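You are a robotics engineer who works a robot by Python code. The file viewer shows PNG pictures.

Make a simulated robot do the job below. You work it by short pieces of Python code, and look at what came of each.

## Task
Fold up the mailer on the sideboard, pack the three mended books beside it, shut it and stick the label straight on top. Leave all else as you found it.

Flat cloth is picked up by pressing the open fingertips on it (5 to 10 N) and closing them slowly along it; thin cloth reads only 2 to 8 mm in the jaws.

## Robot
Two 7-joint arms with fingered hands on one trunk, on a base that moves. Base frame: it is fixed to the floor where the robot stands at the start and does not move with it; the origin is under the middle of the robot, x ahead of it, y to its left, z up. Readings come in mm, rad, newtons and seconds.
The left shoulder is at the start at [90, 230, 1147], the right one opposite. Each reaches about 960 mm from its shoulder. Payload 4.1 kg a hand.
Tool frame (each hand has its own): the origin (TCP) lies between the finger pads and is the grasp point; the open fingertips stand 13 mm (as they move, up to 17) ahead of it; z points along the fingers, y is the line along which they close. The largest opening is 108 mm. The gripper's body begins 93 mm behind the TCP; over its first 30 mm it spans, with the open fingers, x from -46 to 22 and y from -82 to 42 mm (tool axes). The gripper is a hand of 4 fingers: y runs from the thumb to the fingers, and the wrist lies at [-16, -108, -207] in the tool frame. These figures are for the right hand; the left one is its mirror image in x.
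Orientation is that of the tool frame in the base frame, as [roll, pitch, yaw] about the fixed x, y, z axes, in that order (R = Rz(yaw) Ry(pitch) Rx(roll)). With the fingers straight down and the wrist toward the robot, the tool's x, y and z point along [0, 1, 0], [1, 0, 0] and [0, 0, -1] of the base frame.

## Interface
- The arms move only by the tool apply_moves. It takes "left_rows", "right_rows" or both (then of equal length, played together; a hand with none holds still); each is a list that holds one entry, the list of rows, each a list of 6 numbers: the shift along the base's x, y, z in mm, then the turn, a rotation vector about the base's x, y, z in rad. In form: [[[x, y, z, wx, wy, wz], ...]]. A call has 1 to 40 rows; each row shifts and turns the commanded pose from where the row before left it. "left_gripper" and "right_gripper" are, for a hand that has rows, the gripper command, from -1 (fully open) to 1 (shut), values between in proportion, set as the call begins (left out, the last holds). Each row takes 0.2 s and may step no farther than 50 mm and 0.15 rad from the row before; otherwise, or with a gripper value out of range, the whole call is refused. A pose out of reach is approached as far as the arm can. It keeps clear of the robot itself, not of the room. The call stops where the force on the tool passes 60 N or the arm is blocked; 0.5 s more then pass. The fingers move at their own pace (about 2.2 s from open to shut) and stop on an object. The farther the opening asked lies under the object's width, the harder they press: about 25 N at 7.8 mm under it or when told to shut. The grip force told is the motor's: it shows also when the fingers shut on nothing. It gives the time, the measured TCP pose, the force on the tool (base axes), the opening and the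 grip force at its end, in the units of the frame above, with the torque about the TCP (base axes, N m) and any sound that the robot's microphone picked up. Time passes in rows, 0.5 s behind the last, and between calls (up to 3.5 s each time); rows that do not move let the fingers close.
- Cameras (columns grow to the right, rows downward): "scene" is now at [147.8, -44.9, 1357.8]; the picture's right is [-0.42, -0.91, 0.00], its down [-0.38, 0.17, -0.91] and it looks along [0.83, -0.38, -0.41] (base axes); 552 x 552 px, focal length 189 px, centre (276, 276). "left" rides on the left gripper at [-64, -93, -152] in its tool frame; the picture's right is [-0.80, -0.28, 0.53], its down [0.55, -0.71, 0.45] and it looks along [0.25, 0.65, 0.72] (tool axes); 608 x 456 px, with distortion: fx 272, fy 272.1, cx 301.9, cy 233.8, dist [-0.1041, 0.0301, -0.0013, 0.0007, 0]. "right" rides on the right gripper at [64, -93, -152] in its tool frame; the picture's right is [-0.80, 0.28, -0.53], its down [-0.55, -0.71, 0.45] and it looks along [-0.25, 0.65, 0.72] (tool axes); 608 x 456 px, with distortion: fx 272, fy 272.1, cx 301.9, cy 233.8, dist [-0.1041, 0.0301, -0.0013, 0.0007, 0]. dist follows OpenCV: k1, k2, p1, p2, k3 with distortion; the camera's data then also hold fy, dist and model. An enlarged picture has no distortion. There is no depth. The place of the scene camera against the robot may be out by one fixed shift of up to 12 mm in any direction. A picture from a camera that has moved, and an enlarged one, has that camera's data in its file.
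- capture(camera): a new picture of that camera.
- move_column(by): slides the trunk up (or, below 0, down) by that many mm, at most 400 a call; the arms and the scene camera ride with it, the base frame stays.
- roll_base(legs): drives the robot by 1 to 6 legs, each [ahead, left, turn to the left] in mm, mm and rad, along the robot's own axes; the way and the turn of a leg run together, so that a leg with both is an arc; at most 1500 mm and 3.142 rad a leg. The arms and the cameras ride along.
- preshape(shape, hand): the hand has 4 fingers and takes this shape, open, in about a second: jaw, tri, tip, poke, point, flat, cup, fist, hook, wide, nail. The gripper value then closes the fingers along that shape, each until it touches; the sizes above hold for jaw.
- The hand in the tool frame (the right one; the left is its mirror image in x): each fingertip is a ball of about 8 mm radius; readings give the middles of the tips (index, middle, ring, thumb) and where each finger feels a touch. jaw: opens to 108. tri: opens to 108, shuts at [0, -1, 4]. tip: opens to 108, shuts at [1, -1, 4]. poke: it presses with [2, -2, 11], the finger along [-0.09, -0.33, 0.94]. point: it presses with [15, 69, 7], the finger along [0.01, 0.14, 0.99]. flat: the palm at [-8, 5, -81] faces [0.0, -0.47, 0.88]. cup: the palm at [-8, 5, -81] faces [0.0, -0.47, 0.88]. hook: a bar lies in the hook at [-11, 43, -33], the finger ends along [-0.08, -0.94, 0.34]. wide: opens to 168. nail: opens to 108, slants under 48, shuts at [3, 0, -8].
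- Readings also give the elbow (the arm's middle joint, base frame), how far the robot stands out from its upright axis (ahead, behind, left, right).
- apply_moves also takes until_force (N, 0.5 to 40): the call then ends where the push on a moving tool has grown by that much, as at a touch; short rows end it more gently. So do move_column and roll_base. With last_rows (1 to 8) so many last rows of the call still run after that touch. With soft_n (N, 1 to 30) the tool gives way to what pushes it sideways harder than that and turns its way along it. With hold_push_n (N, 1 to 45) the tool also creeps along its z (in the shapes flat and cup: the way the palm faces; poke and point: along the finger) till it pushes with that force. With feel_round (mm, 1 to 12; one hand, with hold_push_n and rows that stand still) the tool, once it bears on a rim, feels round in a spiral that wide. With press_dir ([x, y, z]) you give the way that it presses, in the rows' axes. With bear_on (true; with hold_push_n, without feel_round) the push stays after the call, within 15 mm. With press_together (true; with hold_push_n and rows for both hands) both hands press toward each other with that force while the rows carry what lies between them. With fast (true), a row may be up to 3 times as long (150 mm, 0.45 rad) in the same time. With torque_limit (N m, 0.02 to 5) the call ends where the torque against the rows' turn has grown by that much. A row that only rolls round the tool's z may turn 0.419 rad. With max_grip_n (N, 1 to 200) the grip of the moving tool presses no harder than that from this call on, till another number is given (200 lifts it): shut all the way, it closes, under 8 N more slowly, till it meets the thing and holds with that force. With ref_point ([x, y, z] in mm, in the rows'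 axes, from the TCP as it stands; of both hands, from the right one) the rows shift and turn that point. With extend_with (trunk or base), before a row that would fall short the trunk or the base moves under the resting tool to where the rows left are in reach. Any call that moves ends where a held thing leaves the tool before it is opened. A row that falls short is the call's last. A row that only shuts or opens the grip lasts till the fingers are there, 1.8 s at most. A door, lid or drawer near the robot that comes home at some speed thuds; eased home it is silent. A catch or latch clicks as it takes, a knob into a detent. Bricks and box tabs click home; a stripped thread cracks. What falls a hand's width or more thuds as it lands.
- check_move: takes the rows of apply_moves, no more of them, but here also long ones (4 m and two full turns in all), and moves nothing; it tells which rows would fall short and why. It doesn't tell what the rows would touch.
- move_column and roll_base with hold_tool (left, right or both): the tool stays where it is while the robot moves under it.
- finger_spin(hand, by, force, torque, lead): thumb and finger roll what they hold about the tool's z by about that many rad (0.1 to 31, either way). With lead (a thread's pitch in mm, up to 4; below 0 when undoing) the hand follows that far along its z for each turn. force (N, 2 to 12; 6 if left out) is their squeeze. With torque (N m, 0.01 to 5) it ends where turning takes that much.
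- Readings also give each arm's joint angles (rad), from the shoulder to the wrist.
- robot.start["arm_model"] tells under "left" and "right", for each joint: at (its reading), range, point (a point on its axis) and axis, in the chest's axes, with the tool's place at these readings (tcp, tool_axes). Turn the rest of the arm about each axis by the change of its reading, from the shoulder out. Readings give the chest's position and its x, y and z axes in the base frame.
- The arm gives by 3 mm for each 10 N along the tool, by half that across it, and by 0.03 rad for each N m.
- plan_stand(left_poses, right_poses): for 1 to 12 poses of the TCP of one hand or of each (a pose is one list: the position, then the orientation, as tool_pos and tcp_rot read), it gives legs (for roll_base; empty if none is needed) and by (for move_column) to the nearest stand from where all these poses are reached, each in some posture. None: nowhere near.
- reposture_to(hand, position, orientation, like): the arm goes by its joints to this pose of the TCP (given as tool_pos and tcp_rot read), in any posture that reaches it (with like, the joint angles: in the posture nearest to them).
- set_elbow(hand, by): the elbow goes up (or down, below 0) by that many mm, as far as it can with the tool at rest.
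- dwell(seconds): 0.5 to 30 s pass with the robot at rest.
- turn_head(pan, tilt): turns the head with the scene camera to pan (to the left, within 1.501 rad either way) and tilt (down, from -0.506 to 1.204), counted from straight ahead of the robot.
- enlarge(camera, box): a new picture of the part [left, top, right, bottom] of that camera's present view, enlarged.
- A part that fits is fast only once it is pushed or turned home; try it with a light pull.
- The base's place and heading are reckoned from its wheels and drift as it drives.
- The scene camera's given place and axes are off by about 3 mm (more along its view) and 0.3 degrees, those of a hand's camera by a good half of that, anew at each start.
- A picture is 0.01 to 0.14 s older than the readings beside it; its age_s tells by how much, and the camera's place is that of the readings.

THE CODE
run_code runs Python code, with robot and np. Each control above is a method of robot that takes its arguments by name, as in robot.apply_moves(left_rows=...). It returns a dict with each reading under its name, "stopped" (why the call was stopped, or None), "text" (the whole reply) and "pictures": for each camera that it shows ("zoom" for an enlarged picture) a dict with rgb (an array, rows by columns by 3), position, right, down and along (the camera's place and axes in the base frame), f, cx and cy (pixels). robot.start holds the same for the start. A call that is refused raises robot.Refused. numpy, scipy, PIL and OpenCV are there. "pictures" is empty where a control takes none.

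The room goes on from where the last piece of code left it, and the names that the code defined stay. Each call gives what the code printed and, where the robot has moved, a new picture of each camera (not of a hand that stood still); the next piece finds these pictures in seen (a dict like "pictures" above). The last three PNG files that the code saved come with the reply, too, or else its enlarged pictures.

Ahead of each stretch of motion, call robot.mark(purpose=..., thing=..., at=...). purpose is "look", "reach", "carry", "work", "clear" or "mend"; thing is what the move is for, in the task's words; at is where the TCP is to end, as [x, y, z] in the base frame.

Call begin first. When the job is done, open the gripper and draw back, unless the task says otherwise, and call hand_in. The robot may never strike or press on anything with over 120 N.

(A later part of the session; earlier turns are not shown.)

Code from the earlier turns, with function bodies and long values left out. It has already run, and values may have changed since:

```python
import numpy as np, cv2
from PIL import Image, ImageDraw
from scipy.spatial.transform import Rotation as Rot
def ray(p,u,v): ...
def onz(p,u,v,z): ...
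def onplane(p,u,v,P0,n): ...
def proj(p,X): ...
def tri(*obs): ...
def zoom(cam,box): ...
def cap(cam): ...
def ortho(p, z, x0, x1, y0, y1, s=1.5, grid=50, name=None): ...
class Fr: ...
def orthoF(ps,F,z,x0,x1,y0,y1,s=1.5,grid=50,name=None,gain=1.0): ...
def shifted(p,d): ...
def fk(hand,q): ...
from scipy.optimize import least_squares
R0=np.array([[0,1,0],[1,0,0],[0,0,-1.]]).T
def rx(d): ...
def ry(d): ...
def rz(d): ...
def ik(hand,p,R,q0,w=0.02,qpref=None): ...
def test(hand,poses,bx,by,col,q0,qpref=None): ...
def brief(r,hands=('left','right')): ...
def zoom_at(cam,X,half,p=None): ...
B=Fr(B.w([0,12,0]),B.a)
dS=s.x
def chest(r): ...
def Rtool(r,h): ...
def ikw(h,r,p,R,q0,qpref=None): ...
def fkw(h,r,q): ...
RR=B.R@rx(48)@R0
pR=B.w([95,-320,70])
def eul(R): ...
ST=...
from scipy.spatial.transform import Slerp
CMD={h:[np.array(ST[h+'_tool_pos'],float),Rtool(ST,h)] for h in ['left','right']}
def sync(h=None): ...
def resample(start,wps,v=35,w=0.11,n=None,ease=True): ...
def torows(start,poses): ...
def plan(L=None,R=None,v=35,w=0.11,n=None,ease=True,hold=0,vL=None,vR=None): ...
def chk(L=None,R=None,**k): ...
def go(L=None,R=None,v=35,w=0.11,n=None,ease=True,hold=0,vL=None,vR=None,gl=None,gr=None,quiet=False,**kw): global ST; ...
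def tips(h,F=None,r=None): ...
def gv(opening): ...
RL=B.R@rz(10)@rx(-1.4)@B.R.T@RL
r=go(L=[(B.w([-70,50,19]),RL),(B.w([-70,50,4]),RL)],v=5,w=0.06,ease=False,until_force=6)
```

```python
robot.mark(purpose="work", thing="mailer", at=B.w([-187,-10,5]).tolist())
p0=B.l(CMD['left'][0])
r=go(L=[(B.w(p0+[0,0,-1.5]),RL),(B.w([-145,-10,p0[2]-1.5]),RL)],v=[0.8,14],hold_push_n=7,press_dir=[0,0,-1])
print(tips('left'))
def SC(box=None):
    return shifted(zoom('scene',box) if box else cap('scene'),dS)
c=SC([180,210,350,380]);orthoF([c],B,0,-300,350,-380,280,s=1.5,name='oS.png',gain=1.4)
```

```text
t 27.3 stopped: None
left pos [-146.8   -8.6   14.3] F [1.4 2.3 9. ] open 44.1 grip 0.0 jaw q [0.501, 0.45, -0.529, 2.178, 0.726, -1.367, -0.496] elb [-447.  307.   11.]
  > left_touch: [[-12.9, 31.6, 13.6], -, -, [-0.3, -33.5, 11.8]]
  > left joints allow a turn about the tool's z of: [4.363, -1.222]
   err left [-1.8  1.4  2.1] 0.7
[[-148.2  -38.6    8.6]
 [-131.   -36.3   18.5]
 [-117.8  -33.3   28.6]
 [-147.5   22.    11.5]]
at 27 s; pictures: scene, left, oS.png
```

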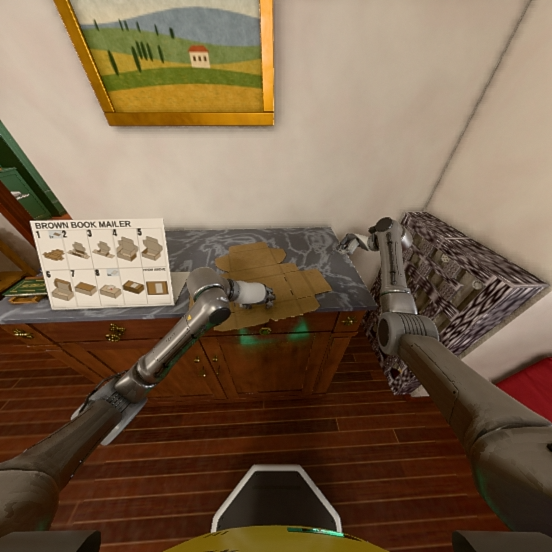

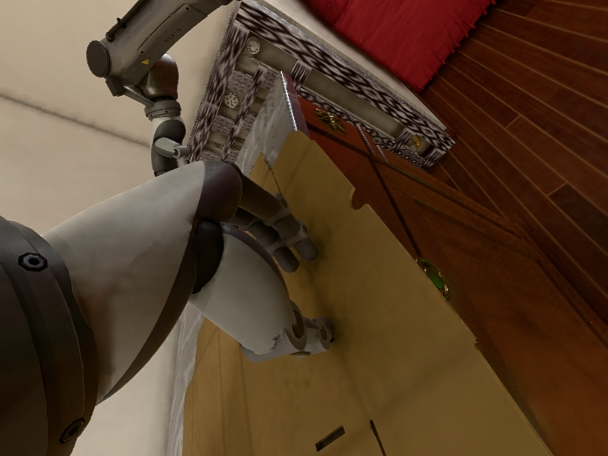

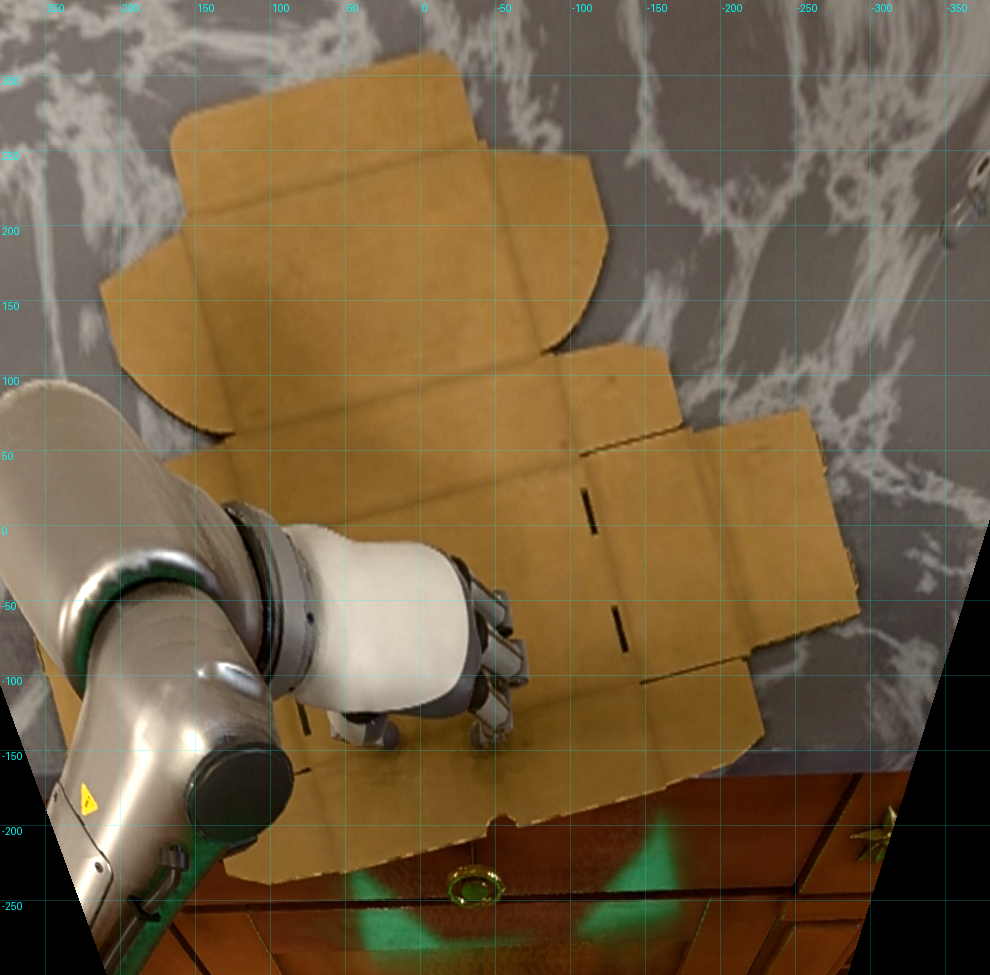

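```python
def fitF(loc,obs,z=0):
    loc=np.array(loc,float)[:,:2];obs=np.array(obs,float)[:,:2]
    a=loc-loc.mean(0);b=obs-obs.mean(0)
    th=np.arctan2((a[:,0]*b[:,1]-a[:,1]*b[:,0]).sum(),(a*b).sum())
    R=np.array([[np.cos(th),-np.sin(th)],[np.sin(th),np.cos(th)]]);o=obs.mean(0)-R@loc.mean(0)
    print('frame in B',o.round(1),round(np.degrees(th),2),'res',np.abs(loc@R.T+o-obs).max().round(1))
    return Fr(B.w([*o,z]),B.a+th)
px=lambda u,v:(350-v/1.5,280-u/1.5)
C=fitF([(40.5,-109.4),(-40.5,-109.4),(71,-267),(-71,-267),(269,168),(269,-168)],[px(588,511),px(620,629),px(805,408),px(860,614),px(100,286),px(587,156)])
print(tips('left',C),np.array(ST['left_wrist_torque'])@B.R*1000)
PK=np.array([1.7,1.3,3.7])   # poke tip centre in right tool frame
def tp(X,R,off): return (np.array(X)-R@np.array(off),R)
RR2=B.R@rz(10)@rx(30)@R0
robot.mark(purpose="reach", thing="mailer", at=C.w([35,-235,12]).tolist())
r=go(R=[tp(C.w([35,-235,19]),RR2,PK)],v=30)
r=go(R=[tp(C.w([35,-235,3]),RR2,PK)],v=4,ease=False,until_force=3)
print(tips('right',C)[0])
```

```text
frame in B [-57.9 -16.9] 14.68 res 1.1
[[-92.9   1.9   8.6]
 [-75.6  -0.2  18.5]
 [-62.2  -0.7  28.6]
 [-76.8  60.3  11.5]] [-110.6  -16.1  -50. ]
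t 29.5 stopped: None
right pos [  34.6 -239.3   21.7] F [0.2 0.3 0.5] open 0.0 grip 0.1 poke q [0.773, 0.227, 0.044, 1.408, 0.689, -1.457, 0.26] elb [-366. -354.   60.]
  > left_touch: [[-12.8, 33.1, 12.4], -, -, [0.1, -34.6, 13.4]]
  > right joints allow a turn about the tool's z of: [1.92, -1.047]
   err right [-0.2 -0.4  0.3] 0.1
t 31.0 stopped: stopped in row 4 (right hand): the force on the tool changed by as much as was asked; the commanded pose now lies on the row's line, as far along as the tool got
right pos [  34.3 -240.6    9. ] F [0.5 0.3 0.8] open 0.0 grip 0.1 poke q [0.759, 0.223, 0.04, 1.4, 0.688, -1.436, 0.248] elb [-372. -353.   56.]
  > left_touch: [-, -, -, [-1.8, -35.3, 13.0]]
  > right joints allow a turn about the tool's z of: [1.92, -1.047]
  > stopped in row 4 (right hand): the force on the tool changed by as much as was asked; the commanded pose now lies on the row's line, as far along as the tool got
   err right [-0.5 -1.8  3.6] 0.2
[  31.6 -235.7    8.3]
at 31 s; pictures: scene, right
```

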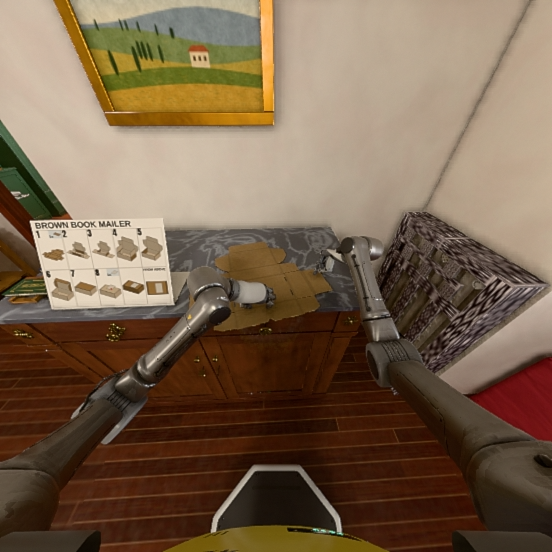

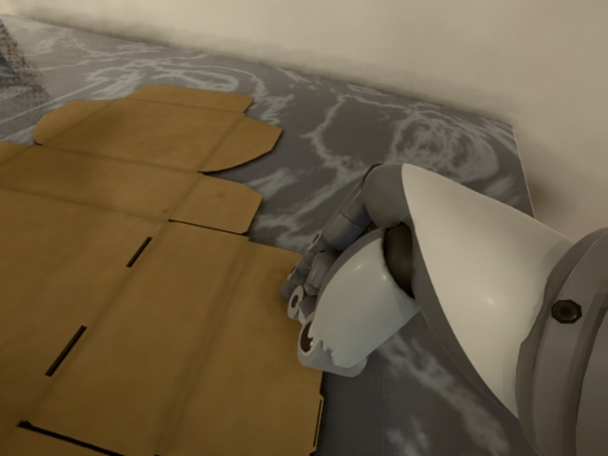

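```python
brief(ST);sync()
C1=Fr(B.w([-115,-55,0]),B.a+np.radians(1.3))
def carry(h,Ca,Cb,off,turn=1.0,dz=0,n=4):
    p,R=CMD[h];X=Ca.l(p+R@off);out=[]
    for t in np.linspace(0,1,n+1)[1:]:
        F=Fr(Ca.o+(Cb.o-Ca.o)*t,Ca.a+(Cb.a-Ca.a)*t);Rn=rz(np.degrees(F.a-Ca.a)*turn)@R
        out.append(tp(F.w(X)+[0,0,dz],Rn,off))
    return out
TH=np.array([0,-34,13.])
pl=[(CMD['left'][0]+[0,0,-0.3],CMD['left'][1])]+carry('left',C,C1,TH,turn=0.0,dz=-0.3)
pr=[(CMD['right'][0]+[0,0,-1.2],CMD['right'][1])]+carry('right',C,C1,PK,turn=0.8,dz=-1.2)
robot.mark(purpose="work", thing="mailer", at=pl[-1][0].tolist())
r=go(L=pl,R=pr,vL=[0.15,5,5,5,5],vR=[0.6,12,12,12,12],hold_push_n=5,press_dir=[0,0,-1])
print(tips('left',C1),tips('right',C1)[0])
c=SC([180,210,350,380]);orthoF([c],B,0,-300,350,-380,280,s=1.5,name='oS.png',gain=1.4)
```

```text
t 31.0 stopped: stopped in row 4 (right hand): the force on the tool changed by as much as was asked; the commanded pose now lies on the row's line, as far along as the tool got
left pos [-145.8   -9.9   14.4] F [-1.2 -0.   2.6] open 43.4 grip 0.0 jaw q [0.506, 0.452, -0.529, 2.178, 0.731, -1.37, -0.494] elb [-441.  306.   14.]
right pos [  34.3 -240.6    9. ] F [0.5 0.3 0.8] open 0.0 grip 0.1 poke q [0.759, 0.223, 0.04, 1.4, 0.688, -1.436, 0.248] elb [-372. -353.   56.]
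  > left_touch: [-, -, -, [-1.8, -35.3, 13.0]]
  > right joints allow a turn about the tool's z of: [1.92, -1.047]
  > stopped in row 4 (right hand): the force on the tool changed by as much as was asked; the commanded pose now lies on the row's line, as far along as the tool got
t 34.3 stopped: None
left pos [-190.6  -28.3   13.8] F [0.6 0.5 3. ] open 45.2 grip 0.1 jaw q [0.457, 0.426, -0.599, 2.292, 0.634, -1.419, -0.417] elb [-459.  297.   -3.]
right pos [ -75.6 -292.5    9.4] F [0.4 0.7 5.8] open 0.0 grip 0.1 poke q [0.466, 0.209, 0.099, 1.908, 0.579, -1.604, 0.445] elb [-467. -374.  -17.]
  > left_touch: [[-13.7, 30.6, 13.1], -, -, [-0.5, -33.4, 11.7]]
  > right_touch: [[-3.7, 1.6, 10.1], -, -, -]
  > left joints allow a turn about the tool's z of: [4.538, -1.222]
  > right joints allow a turn about the tool's z of: [1.222, -3.491]
   err left [ 0.8  0.7 -0.3] 0.2
   err right [1.3 1.5 1.6] 0.3
[[-77.5  -1.8   9.7]
 [-59.9   0.3  17.8]
 [-46.7   2.8  28. ]
 [-74.7  58.7   9.5]] [  33.9 -235.3    8.5]
at 34 s; pictures: scene, right, left, oS.png
```

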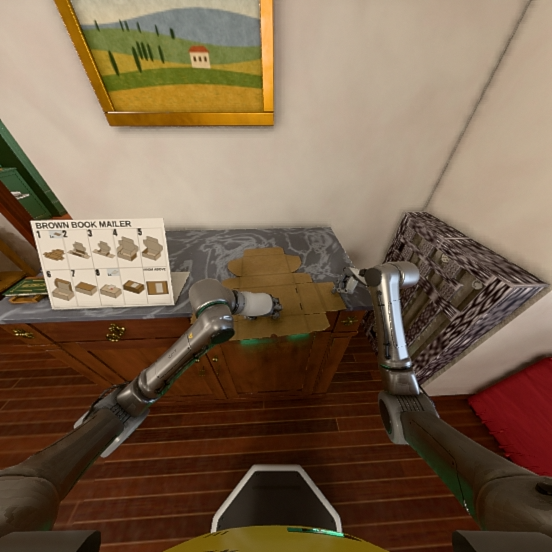

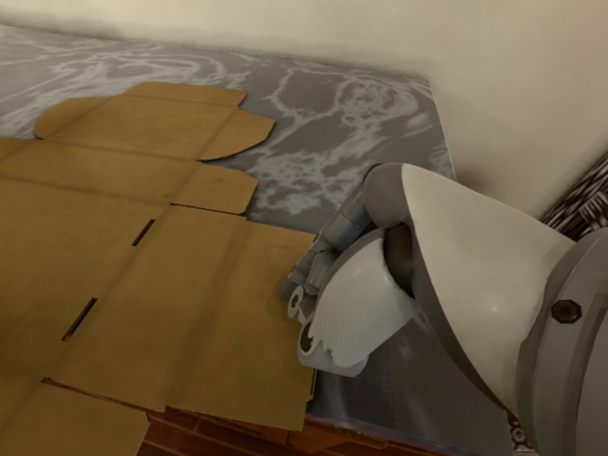

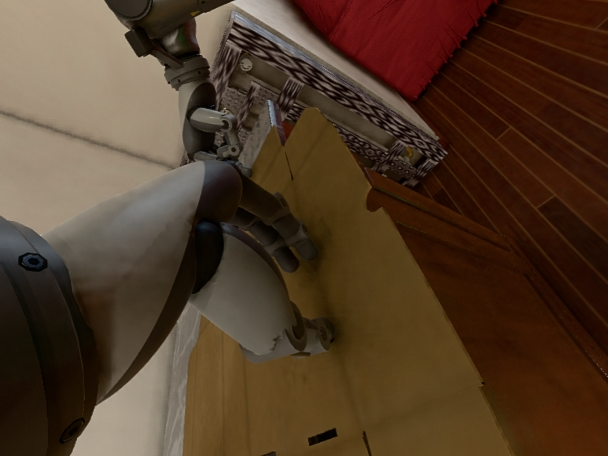

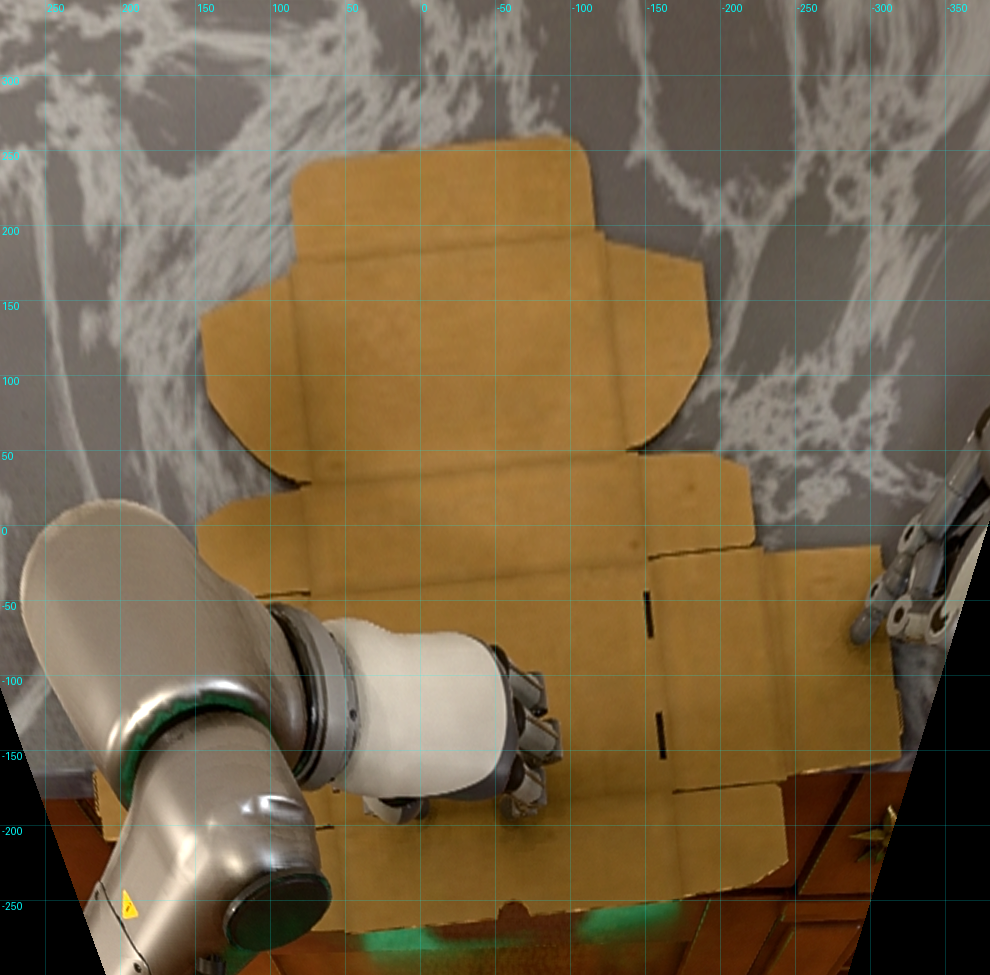

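```python
p,R=CMD['right']
robot.mark(purpose="work", thing="mailer", at=(p+B.R@[-28,-2,0]).tolist())
r=go(R=[(p+B.R@[-28,-2,0],R)],v=8,hold_push_n=5,press_dir=[0,0,-1]);brief(r,['left'])
c=SC([180,210,350,380]);orthoF([c],B,0,-300,350,-380,280,s=1.5,name='oS.png',gain=1.4)
```

```text
t 35.8 stopped: None
right pos [-104.1 -294.9    9.5] F [0.2 0.  1.9] open 0.0 grip 0.1 poke q [0.41, 0.204, 0.103, 2.004, 0.583, -1.644, 0.461] elb [-481. -374.  -29.]
  > left_touch: [-, -, -, [0.1, -34.2, 13.4]]
  > right_touch: [[-3.4, -0.3, 9.9], -, -, -]
  > right joints allow a turn about the tool's z of: [0.873, -3.665]
   err right [-0.5 -0.4  0.1] 0.2
t 35.8 stopped: None
left pos [-190.7  -28.8   13.6] F [-0.7  0.2  4.4] open 45.0 grip 0.2 jaw q [0.457, 0.424, -0.599, 2.292, 0.634, -1.419, -0.417] elb [-463.  299.   -3.]
  > left_touch: [-, -, -, [0.1, -34.2, 13.4]]
  > right_touch: [[-3.4, -0.3, 9.9], -, -, -]
  > right joints allow a turn about the tool's z of: [0.873, -3.665]
at 36 s; pictures: scene, right, oS.png
```

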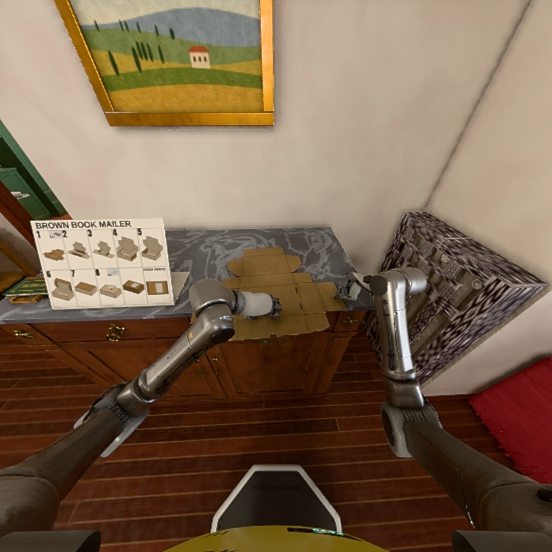

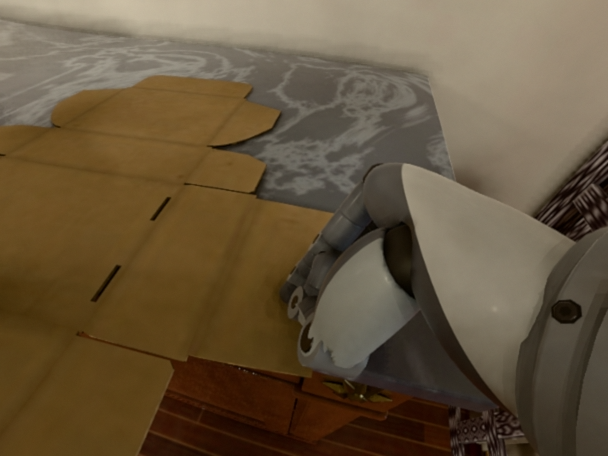

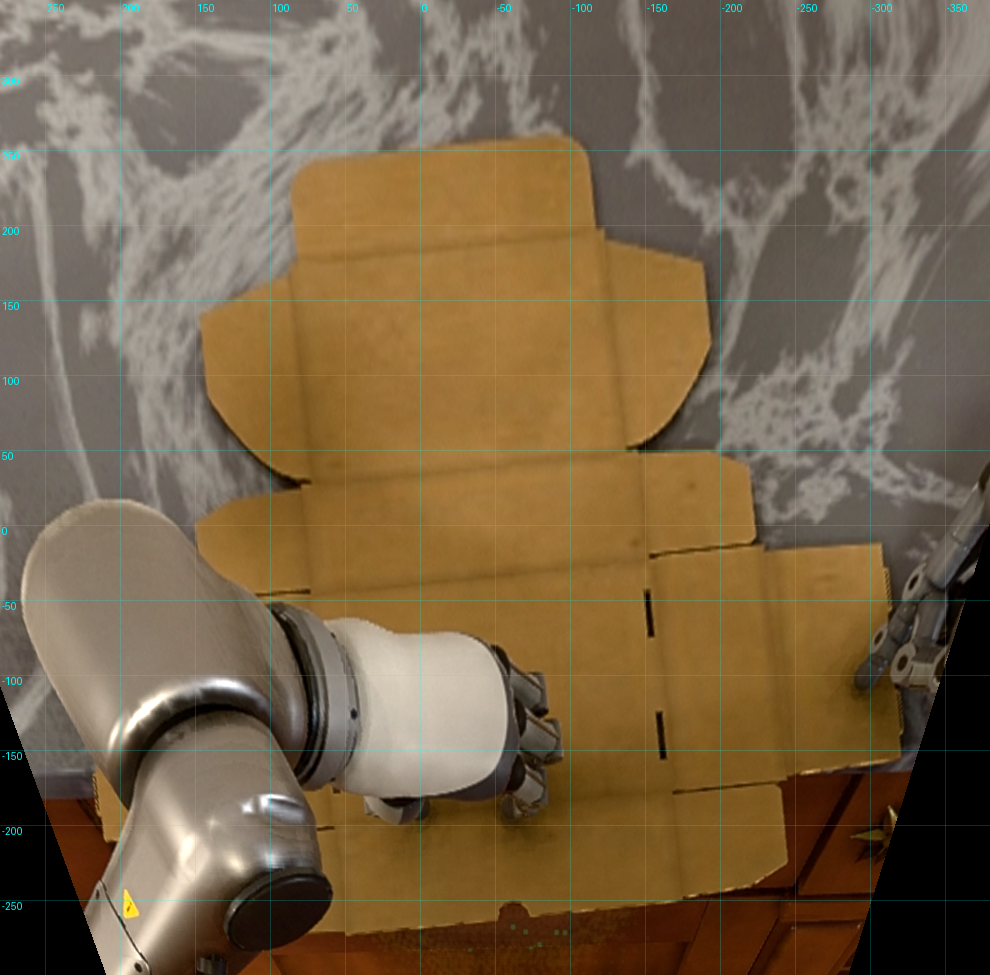

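```python
C=fitF([(40.5,-109.4),(-40.5,-109.4),(71,-267),(-71,-267),(269,168),(269,-168)],[px(649,612),px(661,734),px(882,544),px(902,758),px(201,316),px(702,261)])
sync()
RR=C.R@rx(50)@R0
p,R=CMD['right'];pl,Rl=CMD['left']
tR=tp(C.w([215,-225,55]),RR,PK)
robot.mark(purpose="work", thing="mailer lid", at=tR[0].tolist())
r=go(L=[(pl+B.R@[1,0,-10],Rl)],R=[(p+B.R@[20,-10,50],R),tR],v=30)
brief(r,['left']);print(tips('left',C))
a=zoom('right',[0,60,400,360])
```

```text
frame in B [-110.3  -48.4] 5.83 res 1.6
t 39.3 stopped: None
left pos [-190.3  -30.1    3.1] F [-0.1 -0.3  2.3] open 44.2 grip 0.0 jaw q [0.44, 0.426, -0.609, 2.281, 0.618, -1.396, -0.428] elb [-469.  301.   -6.]
right pos [ 127.9 -253.5   55.9] F [ 0.5 -0.1  0.3] open 0.0 grip 0.1 poke q [1.07, 0.305, 0.197, 0.764, 0.974, -1.239, 0.11] elb [-304. -360.  164.]
  > left_touch: [-, -, -, [1.1, -34.0, 12.7]]
  > left joints allow a turn about the tool's z of: [4.538, -1.047]
  > right joints allow a turn about the tool's z of: [1.047, -0.175]
   err left [-0.6 -1.3 -0.5] 0.1
   err right [ 2.4  1.  -0.2] 0.3
t 39.3 stopped: None
left pos [-190.3  -30.1    3.1] F [-0.1 -0.3  2.3] open 44.2 grip 0.0 jaw q [0.44, 0.426, -0.609, 2.281, 0.618, -1.396, -0.428] elb [-469.  301.   -6.]
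  > left_touch: [-, -, -, [1.1, -34.0, 12.7]]
  > left joints allow a turn about the tool's z of: [4.538, -1.047]
  > right joints allow a turn about the tool's z of: [1.047, -0.175]
[[-82.7  -3.6  -1. ]
 [-65.   -2.8   7.1]
 [-51.6  -1.3  17.3]
 [-75.7  55.9  -1. ]]
at 39 s; pictures: scene, right, left, 062_zoom.png
```

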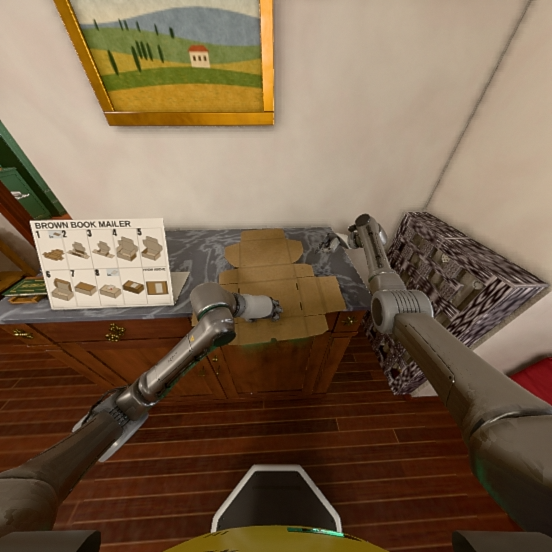

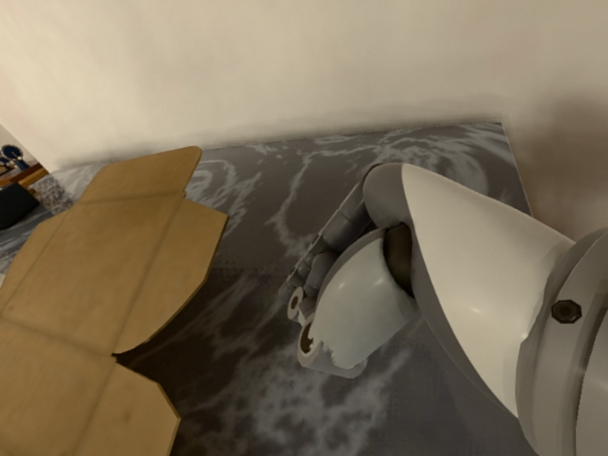

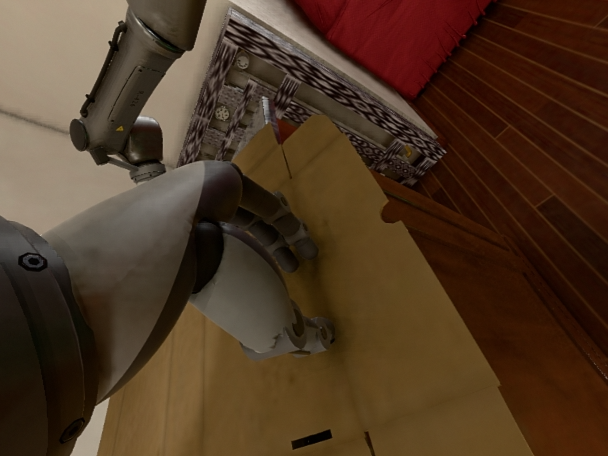

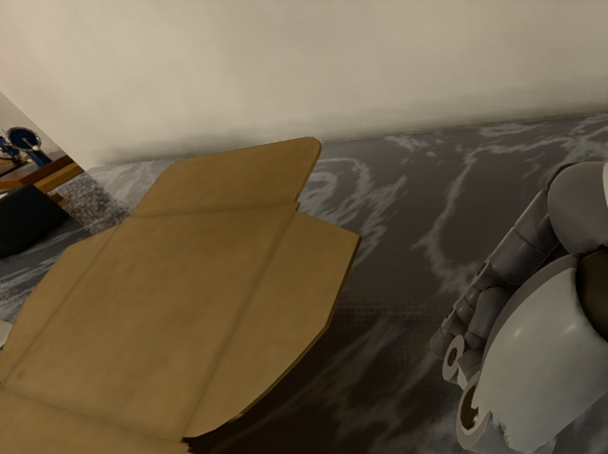

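```python
def mir(pts): return [(x,-y) for x,y in pts]
PAN={'base':(None,None,None,[(-77,117),(77,117),(77,-117),(-77,-117)]),
 'front':('base',(-77,0),(0,1,0),[(-77,113),(-150,113),(-150,-113),(-77,-113)]),
 'back':('base',(77,0),(0,-1,0),[(77,113),(151,113),(151,-113),(77,-113)]),
 'lid':('back',(151,0),(0,-1,0),[(151,105),(298,105),(298,-105),(151,-105)]),
 'tuck':('lid',(298,0),(0,-1,0),[(298,100),(345,100),(360,93),(365,80),(365,-80),(360,-93),(345,-100),(298,-100)])}
for s,sg,m in (('L',1,lambda p:p),('R',-1,mir)):
    ax=(sg,0,0)
    PAN['dust'+s]=('lid',(0,105*sg),ax,m([(151,105),(156,122),(170,140),(190,155),(214,168),(269,168),(291,105)]))
    PAN['earF'+s]=('front',(0,113*sg),ax,m([(-80,113),(-80,185),(-131,185),(-144,160),(-147,113)]))
    PAN['earB'+s]=('back',(0,113*sg),ax,m([(80,113),(80,185),(131,185),(144,160),(147,113)]))
    PAN['out'+s]=('base',(0,117*sg),ax,m([(-77,117),(-77,190),(77,190),(77,117)]))
    PAN['strip'+s]=('out'+s,(0,190*sg),ax,m([(-74,190),(-74,197),(74,197),(74,190)]))
    PAN['in'+s]=('strip'+s,(0,197*sg),ax,m([(-74,197),(-71,267),(71,267),(74,197)]))
HZ=-1.5
def bpt(A,pan,x,y,z=0):
    p=np.array([x,y,z],float)
    while pan!='base':
        par,h,ax,_=PAN[pan];h=np.array([*h,HZ])
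        p=Rot.from_rotvec(np.array(ax)*np.radians(A.get(pan,0))).apply(p-h)+h;pan=par
    p=Rot.from_euler('xyz',[A.get('roll',0),-A.get('pitch',0),A.get('yaw',0)],degrees=True).apply(p)+[A.get('x',0),A.get('y',0),A.get('z',0)]
    return B.w(p)
def frameA(A): return Fr(B.w([A['x'],A['y'],0]),B.a+np.radians(A['yaw']))
def overlay(p,A,name,scale=1.5,pans=None,gain=1.2,extra=None):
    im=np.clip(p['rgb'].astype(float)*gain,0,255).astype(np.uint8)
    I=Image.fromarray(im).resize((int(im.shape[1]*scale),int(im.shape[0]*scale)),Image.BICUBIC);d=ImageDraw.Draw(I,'RGBA')
    for k in (pans if pans is not None else PAN):
        P=np.array([bpt(A,k,*xy) for xy in PAN[k][3]]);P=np.vstack([P,P[:1]])
        for a,b in zip(P[:-1],P[1:]):
            Q=np.linspace(a,b,8)
            if ((Q-p['position'])@p['along']).min()<25: continue
            d.line([tuple(u) for u in proj(p,Q)*scale],fill=(0,255,255,170),width=1)
    for X in (extra if extra is not None else []):
        u,v=proj(p,X)[0]*scale;d.ellipse([u-3,v-3,u+3,v+3],outline=(255,0,0,255))
    I.save(name)
def fitA(A,keys,obs,prior=0.002):
    def mk(x): return {**A,**dict(zip(keys,x))}
    x0=np.array([A.get(k,0) for k in keys],float)
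    def f(x):
        a=mk(x);res=[]
        for p,(u,v),pan,xy in obs:
            o,d=ray(p,u,v);X=bpt(a,pan,*xy)-o;res+=list(X-d*(X@d))
        return np.r_[res,prior*(x-x0)]
    s=least_squares(f,x0);a=mk([round(float(t),1) for t in s.x])
    print({k:a[k] for k in keys},'res',np.linalg.norm(s.fun[:3*len(obs)].reshape(-1,3),axis=1).round(1));return a
A={'x':-110.3,'y':-48.4,'yaw':5.83,'z':13,'pitch':15}
c=SC([190,205,360,375]);overlay(c,A,'s.png');overlay(a,A,'r.png')
```

```text
at 39 s; pictures: s.png, r.png
```

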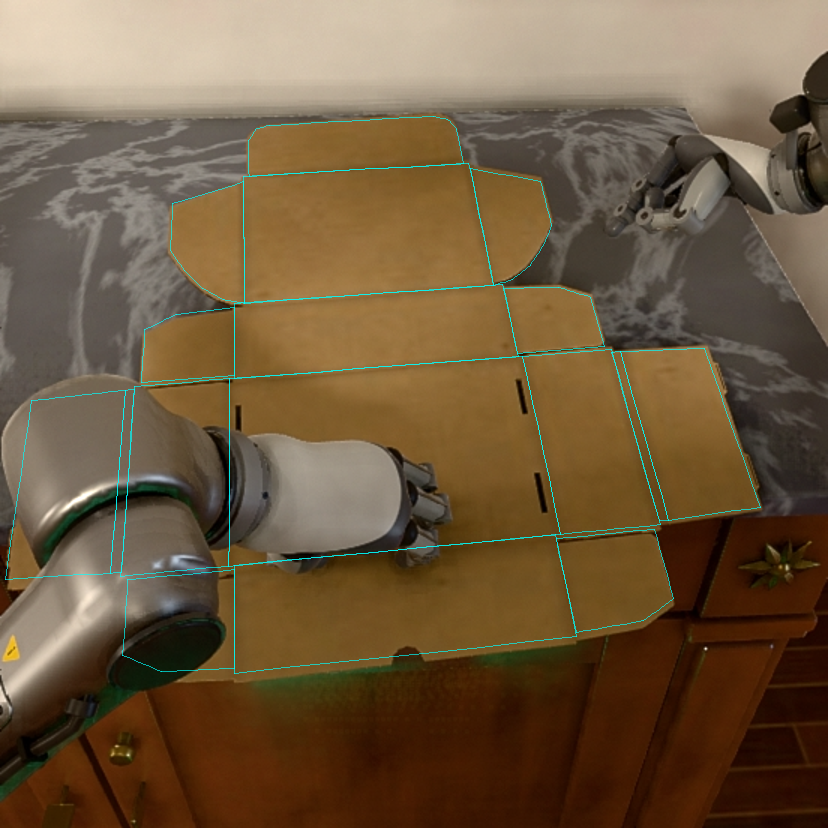

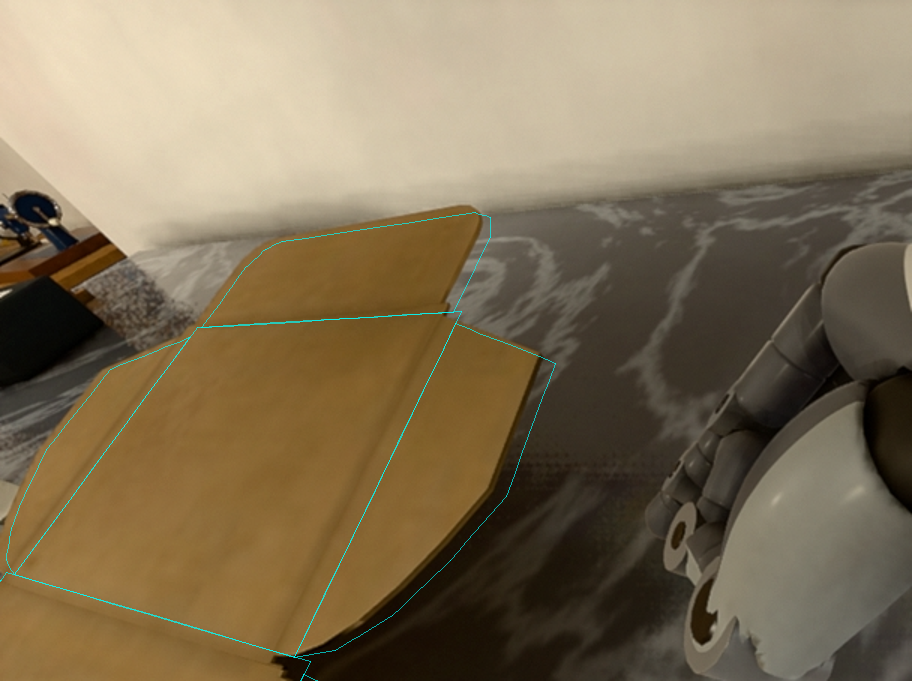

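```python
A=fitA(A,['x','y','z','yaw','pitch','back','front'],[(a,(360,237),'dustR',(269,-168)),(a,(328,324),'dustR',(214,-168)),(a,(184,439),'lid',(151,-105)),(c,(541/1.5,178/1.5),'dustR',(269,-168)),(c,(171/1.5,204/1.5),'dustL',(269,168)),(c,(762/1.5,508/1.5),'inR',(-71,-267)),(c,(710/1.5,347/1.5),'inR',(71,-267)),(c,(521/1.5,396/1.5),'base',(40.5,-109.4)),(c,(541/1.5,492/1.5),'base',(-40.5,-109.4)),(c,(236/1.5,680/1.5),'front',(-150,113)),(c,(578/1.5,642/1.5),'front',(-150,-113))])
print([C.l(bpt(A,'dustR',*xy,-3)) for xy in [(190,-155),(214,-168),(269,-168),(214,-105)]])
RR=C.R@rz(-5)@rx(72)@R0
W=[tp(C.w([205,-195,38]),RR,PK),tp(C.w([205,-128,36]),RR,PK)]
chk(R=W,v=20)
```

```text
{'x': -113.4, 'y': -49.0, 'z': 14.6, 'yaw': 6.2, 'pitch': 17.3, 'back': -1.9, 'front': -0.4} res [1.4 2.8 0.9 0.5 2.5 1.  2.8 1.6 1.2 0.8 0.2]
[array([ 181.1, -154.1,   64.6]), array([ 204.4, -166.9,   71. ]), array([ 257.4, -166.6,   85.6]), array([ 204. , -103.9,   71. ])]
8 rows; every row is in reach
right fingertips at the last pose, as now bent (base frame): [[859.0, -344.0, 1051.0], [876.0, -396.0, 1055.0], [876.0, -410.0, 1042.0], [872.0, -385.0, 1068.0]]
at 39 s; pictures: scene
```

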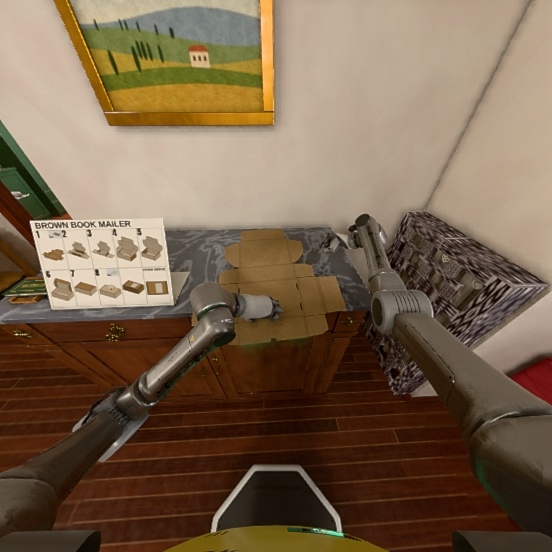

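```python
W=[tp(C.w([205,-190,42]),RR,PK),tp(C.w([204,-130,42]),RR,PK)]
robot.mark(purpose="reach", thing="mailer lid", at=W[-1][0].tolist())
r=go(R=W,v=18)
print(tips('right',C))
```

```text
t 42.0 stopped: None
right pos [ 104.1 -161.8   42.3] F [ 0.6 -0.2 -0.1] open 0.0 grip 0.1 poke q [0.887, 0.101, 0.326, 1.011, 1.04, -1.134, 0.276] elb [-345. -306.   87.]
  > left_touch: [-, -, -, [0.3, -33.6, 12.8]]
  > right joints allow a turn about the tool's z of: [1.222, -0.349]
   err right [-0.5 -0.7  0.8] 0.6
[[ 199.6 -132.1   44.4]
 [ 193.7 -185.8   48.7]
 [ 188.  -197.9   36.1]
 [ 193.7 -174.5   62.4]]
at 42 s; pictures: scene, right
```

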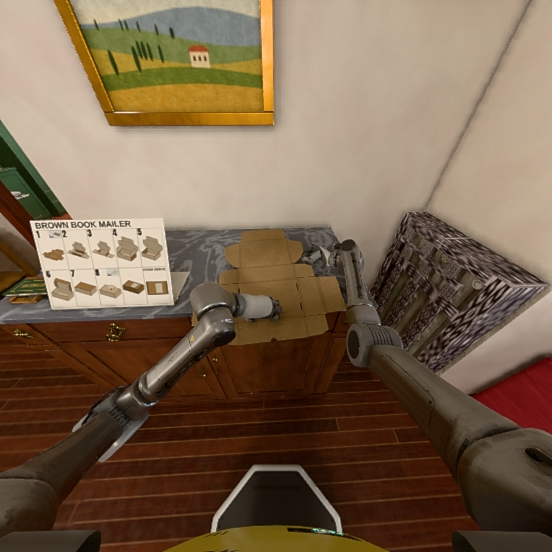

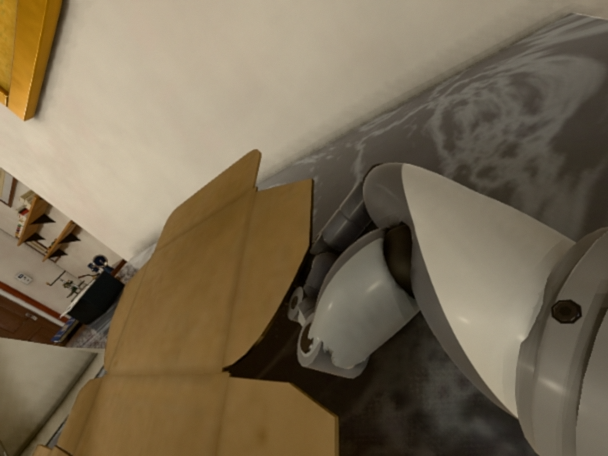

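```python
IXl=np.array([-8.4,30,4.5]);THl=np.array([3,-31,2.5])
def lhold(F,lean,roll=0,yaw=0):
    # index and thumb level and in line along y
    R1=ry(-lean)@rz(-90)@R0
    d=R1@(THl-IXl)
    R1=rz(np.degrees(np.arctan2(d[0],d[1])))@R1;d=R1@(THl-IXl)
    R1=rx(-np.degrees(np.arctan2(d[2]-2.2,d[1]))+roll)@R1
    return F.R@rz(yaw)@R1
MID=(IXl+THl)/2
RL=lhold(C,38);pl,Rl=CMD['left']
W=[(pl+C.R@[0,0,12],Rl),tp(C.w([-10,28,36]),RL,MID),tp(C.w([-8,28,17]),RL,MID)]
robot.mark(purpose="work", thing="mailer base", at=W[-1][0].tolist())
r=go(L=W,v=[8,25,8])
r=go(L=[tp(C.w([-8,28,11]),RL,MID)],v=3,ease=False,hold=5,hold_push_n=14,press_dir=[0,0,-1],bear_on=True)
print(tips('left',C));brief(r,['right'])
```

```text
t 43.9 stopped: None
left pos [-121.5  -22.3   20.1] F [ 0.4 -0.   3.6] open 44.8 grip 0.0 jaw q [0.478, 0.393, -0.628, 2.164, 0.386, -1.267, -0.466] elb [-454.  286.   -6.]
  > left_touch: [[-12.0, 31.2, 13.3], -, -, -]
  > right_touch: [[10.2, 13.9, -34.1], -, -, -]
  > left joints allow a turn about the tool's z of: [4.538, -0.873]
   err left [-0.4 -0.9 -1.3] 0.5
t 45.7 stopped: None
left pos [-120.8  -21.3   14.6] F [ 0.   1.4 12.7] open 44.3 grip 0.1 jaw q [0.468, 0.391, -0.634, 2.155, 0.375, -1.248, -0.471] elb [-460.  285.   -5.]
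  > left_touch: [[-13.0, 30.9, 13.0], -, -, [-0.4, -35.6, 13.0]]
  > right_touch: [[12.2, 8.5, -28.9], -, -, -]
  > left joints allow a turn about the tool's z of: [4.538, -0.873]
   err left [ 0.2  0.1 -0.8] 0.9
[[-6.7 -2.9  9.4]
 [ 7.   0.4 21.7]
 [17.7  3.2 34.4]
 [-7.5 58.8 11.1]]
t 45.7 stopped: None
right pos [ 104.2 -162.    42.1] F [ 2.2 -0.7 -1.8] open 0.0 grip 0.0 poke q [0.888, 0.101, 0.326, 1.007, 1.042, -1.136, 0.276] elb [-342. -305.   85.]
  > left_touch: [[-13.0, 30.9, 13.0], -, -, [-0.4, -35.6, 13.0]]
  > right_touch: [[12.2, 8.5, -28.9], -, -, -]
  > left joints allow a turn about the tool's z of: [4.538, -0.873]
at 46 s; pictures: scene, left
```

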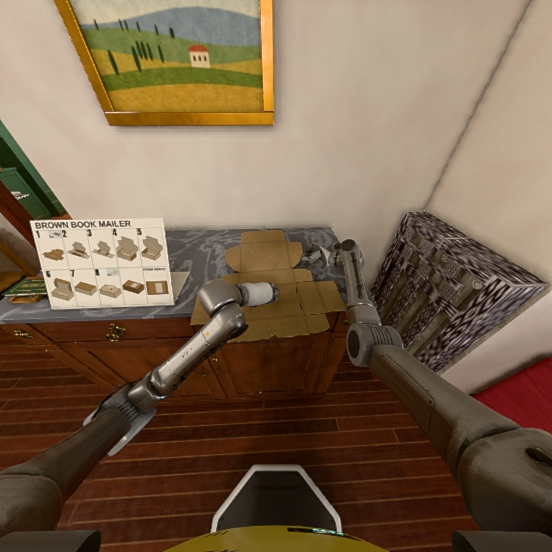

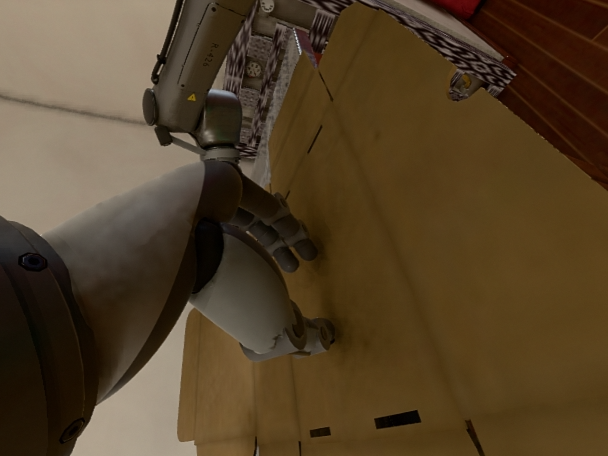

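```python
A.update(z=0,pitch=0,back=25,front=0,x=-111,y=-48.5)
c=SC([190,205,360,375]);overlay(c,A,'s.png');a=zoom('right',[0,100,470,456]);overlay(a,A,'r.png')
```

```text
at 46 s; pictures: s.png, r.png
```

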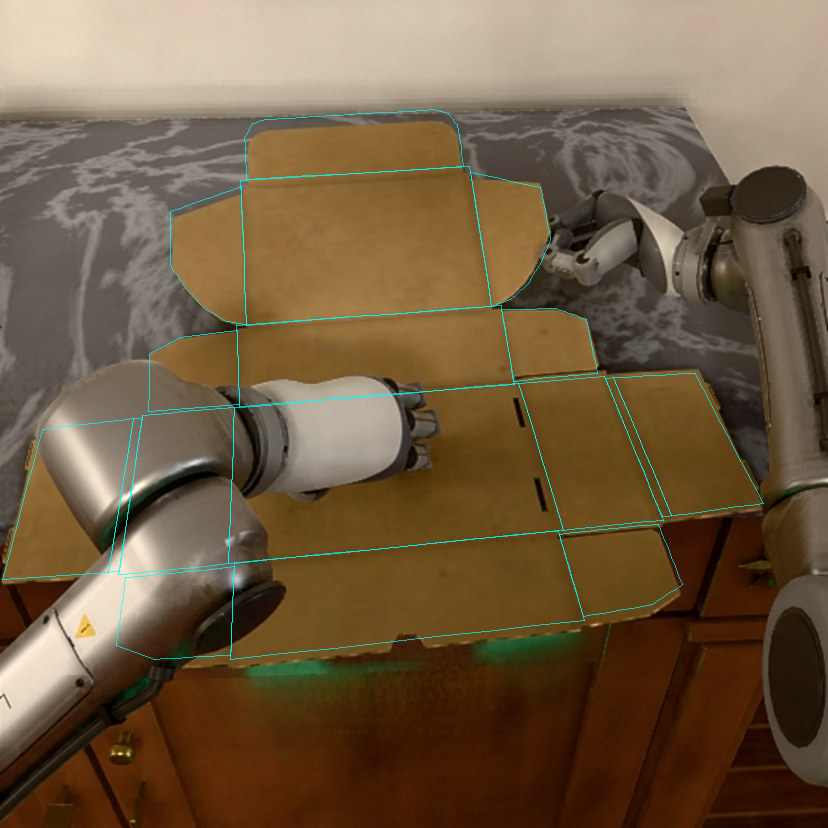

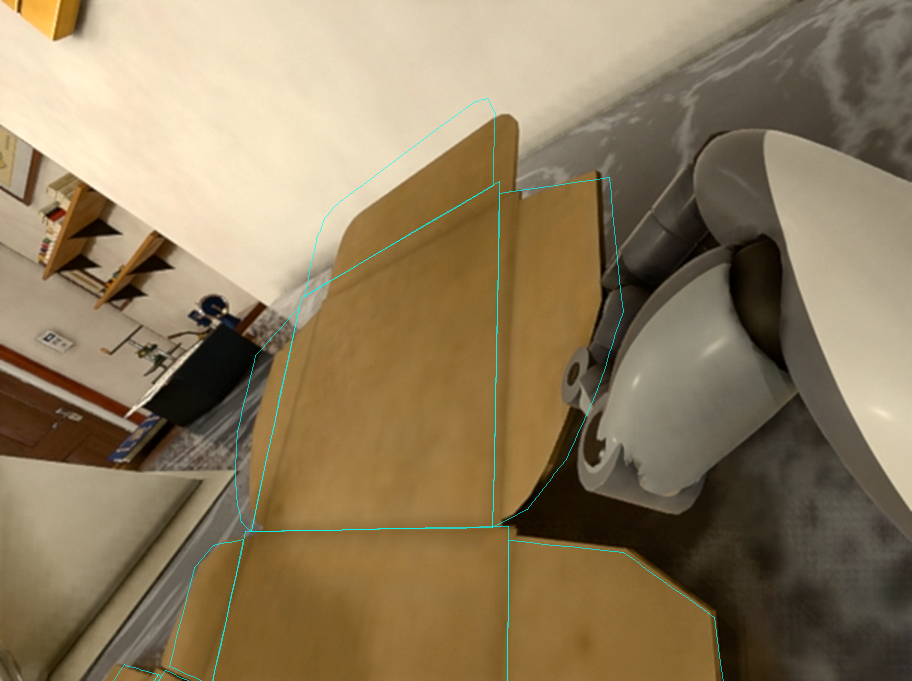

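```python
def o15(p,lst,s=1.5): return [(p,(u/s,v/s),pan,xy) for u,v,pan,xy in lst]
A=fitA(A,['x','y','yaw','back','lid','dustR'],o15(a,[(597,171,'dustR',(269,-168)),(520,190,'lid',(298,-105)),(500,521,'lid',(151,-105)),(716,613,'earBR',(131,-185)),(628,549,'earBR',(144,-160))])+o15(c,[(171,216,'dustL',(269,168)),(471,172,'lid',(298,-105)),(541,184,'dustR',(269,-168)),(698,370,'inR',(71,-267)),(519,412,'base',(40.5,-109.4)),(541,494,'base',(-40.5,-109.4)),(584,624,'front',(-150,-113))]))
C=frameA(A);X=tips('right',C);print(X, np.hypot(X[0,0]-77,X[0,2]),np.degrees(np.arctan2(X[0,2],X[0,0]-77)))
RR=CMD['right'][1]
def arcpt(F,ang,r,y): return F.w([77+r*np.cos(np.radians(ang)),y,r*np.sin(np.radians(ang))])
W=[]
for t in np.linspace(0,1,8)[1:]:
    W.append(tp(arcpt(C,20+62*t,131,-130+8*t),C.R@ry(-45*t)@C.R.T@RR,PK))
chk(R=W,v=22)
```

```text
{'x': -110.1, 'y': -48.7, 'yaw': 6.0, 'back': 23.7, 'lid': -2.1, 'dustR': 13.5} res [0.7 1.2 1.2 0.7 0.6 2.4 1.8 0.7 3.3 1.8 2.1 2.6]
[[ 202.2 -131.7   43.7]
 [ 193.1 -186.3   48.4]
 [ 187.4 -198.4   35.8]
 [ 193.6 -174.4   62. ]] 132.58910911903953 19.235863389556922
9 rows; every row is in reach
right fingertips at the last pose, as now bent (base frame): [[759.0, -382.0, 1143.0], [772.0, -436.0, 1140.0], [783.0, -445.0, 1126.0], [761.0, -429.0, 1150.0]]
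at 46 s; pictures: scene
```

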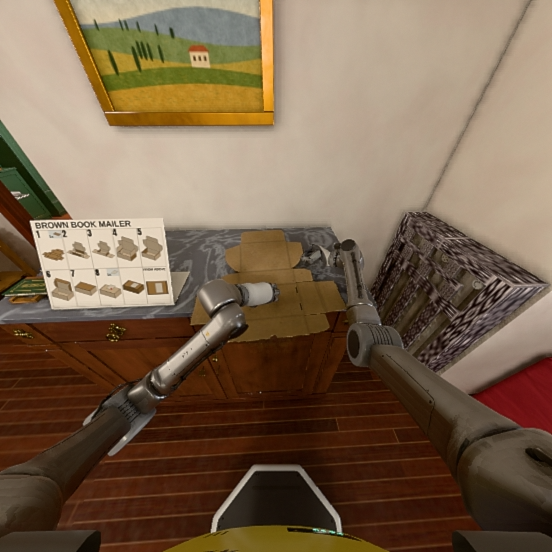

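```python
W=[]
for t in np.linspace(0,1,8)[1:]:
    W.append(tp(arcpt(C,19+66*t,132-20*t,-131+14*t),C.R@rz(27*t)@C.R.T@RR,PK))
robot.mark(purpose="work", thing="mailer back wall", at=W[-1][0].tolist())
r=go(R=W,v=15,hold=3);brief(r,['left'])
A.update(back=88,lid=0,dustR=5)
c=SC([190,190,360,360]);overlay(c,A,'s.png');a=cap('right');overlay(a,A,'r.png')
```

```text
t 49.0 stopped: None
right pos [ -11.8 -163.4  110.8] F [ 3.8 -6.4 -1.5] open 0.0 grip 0.0 poke q [0.845, 0.223, 0.225, 1.234, 1.386, -1.581, 0.332] elb [-350. -353.   81.]
  > left_touch: [[-12.6, 32.5, 12.7], -, -, [-0.2, -34.8, 12.5]]
  > right_touch: [[2.0, -2.9, 5.0], -, -, [7.9, -15.9, -26.5]]
  > right joints allow a turn about the tool's z of: [1.745, -0.698]
   err right [-1.  -3.3 -0.3] 0.4
t 49.0 stopped: None
left pos [-120.6  -22.3   13.7] F [-0.5  4.7 14.1] open 45.3 grip 0.1 jaw q [0.466, 0.394, -0.634, 2.155, 0.377, -1.246, -0.473] elb [-460.  288.   -8.]
  > left_touch: [[-12.6, 32.5, 12.7], -, -, [-0.2, -34.8, 12.5]]
  > right_touch: [[2.0, -2.9, 5.0], -, -, [7.9, -15.9, -26.5]]
  > right joints allow a turn about the tool's z of: [1.745, -0.698]
at 49 s; pictures: scene, right, s.png, r.png
```

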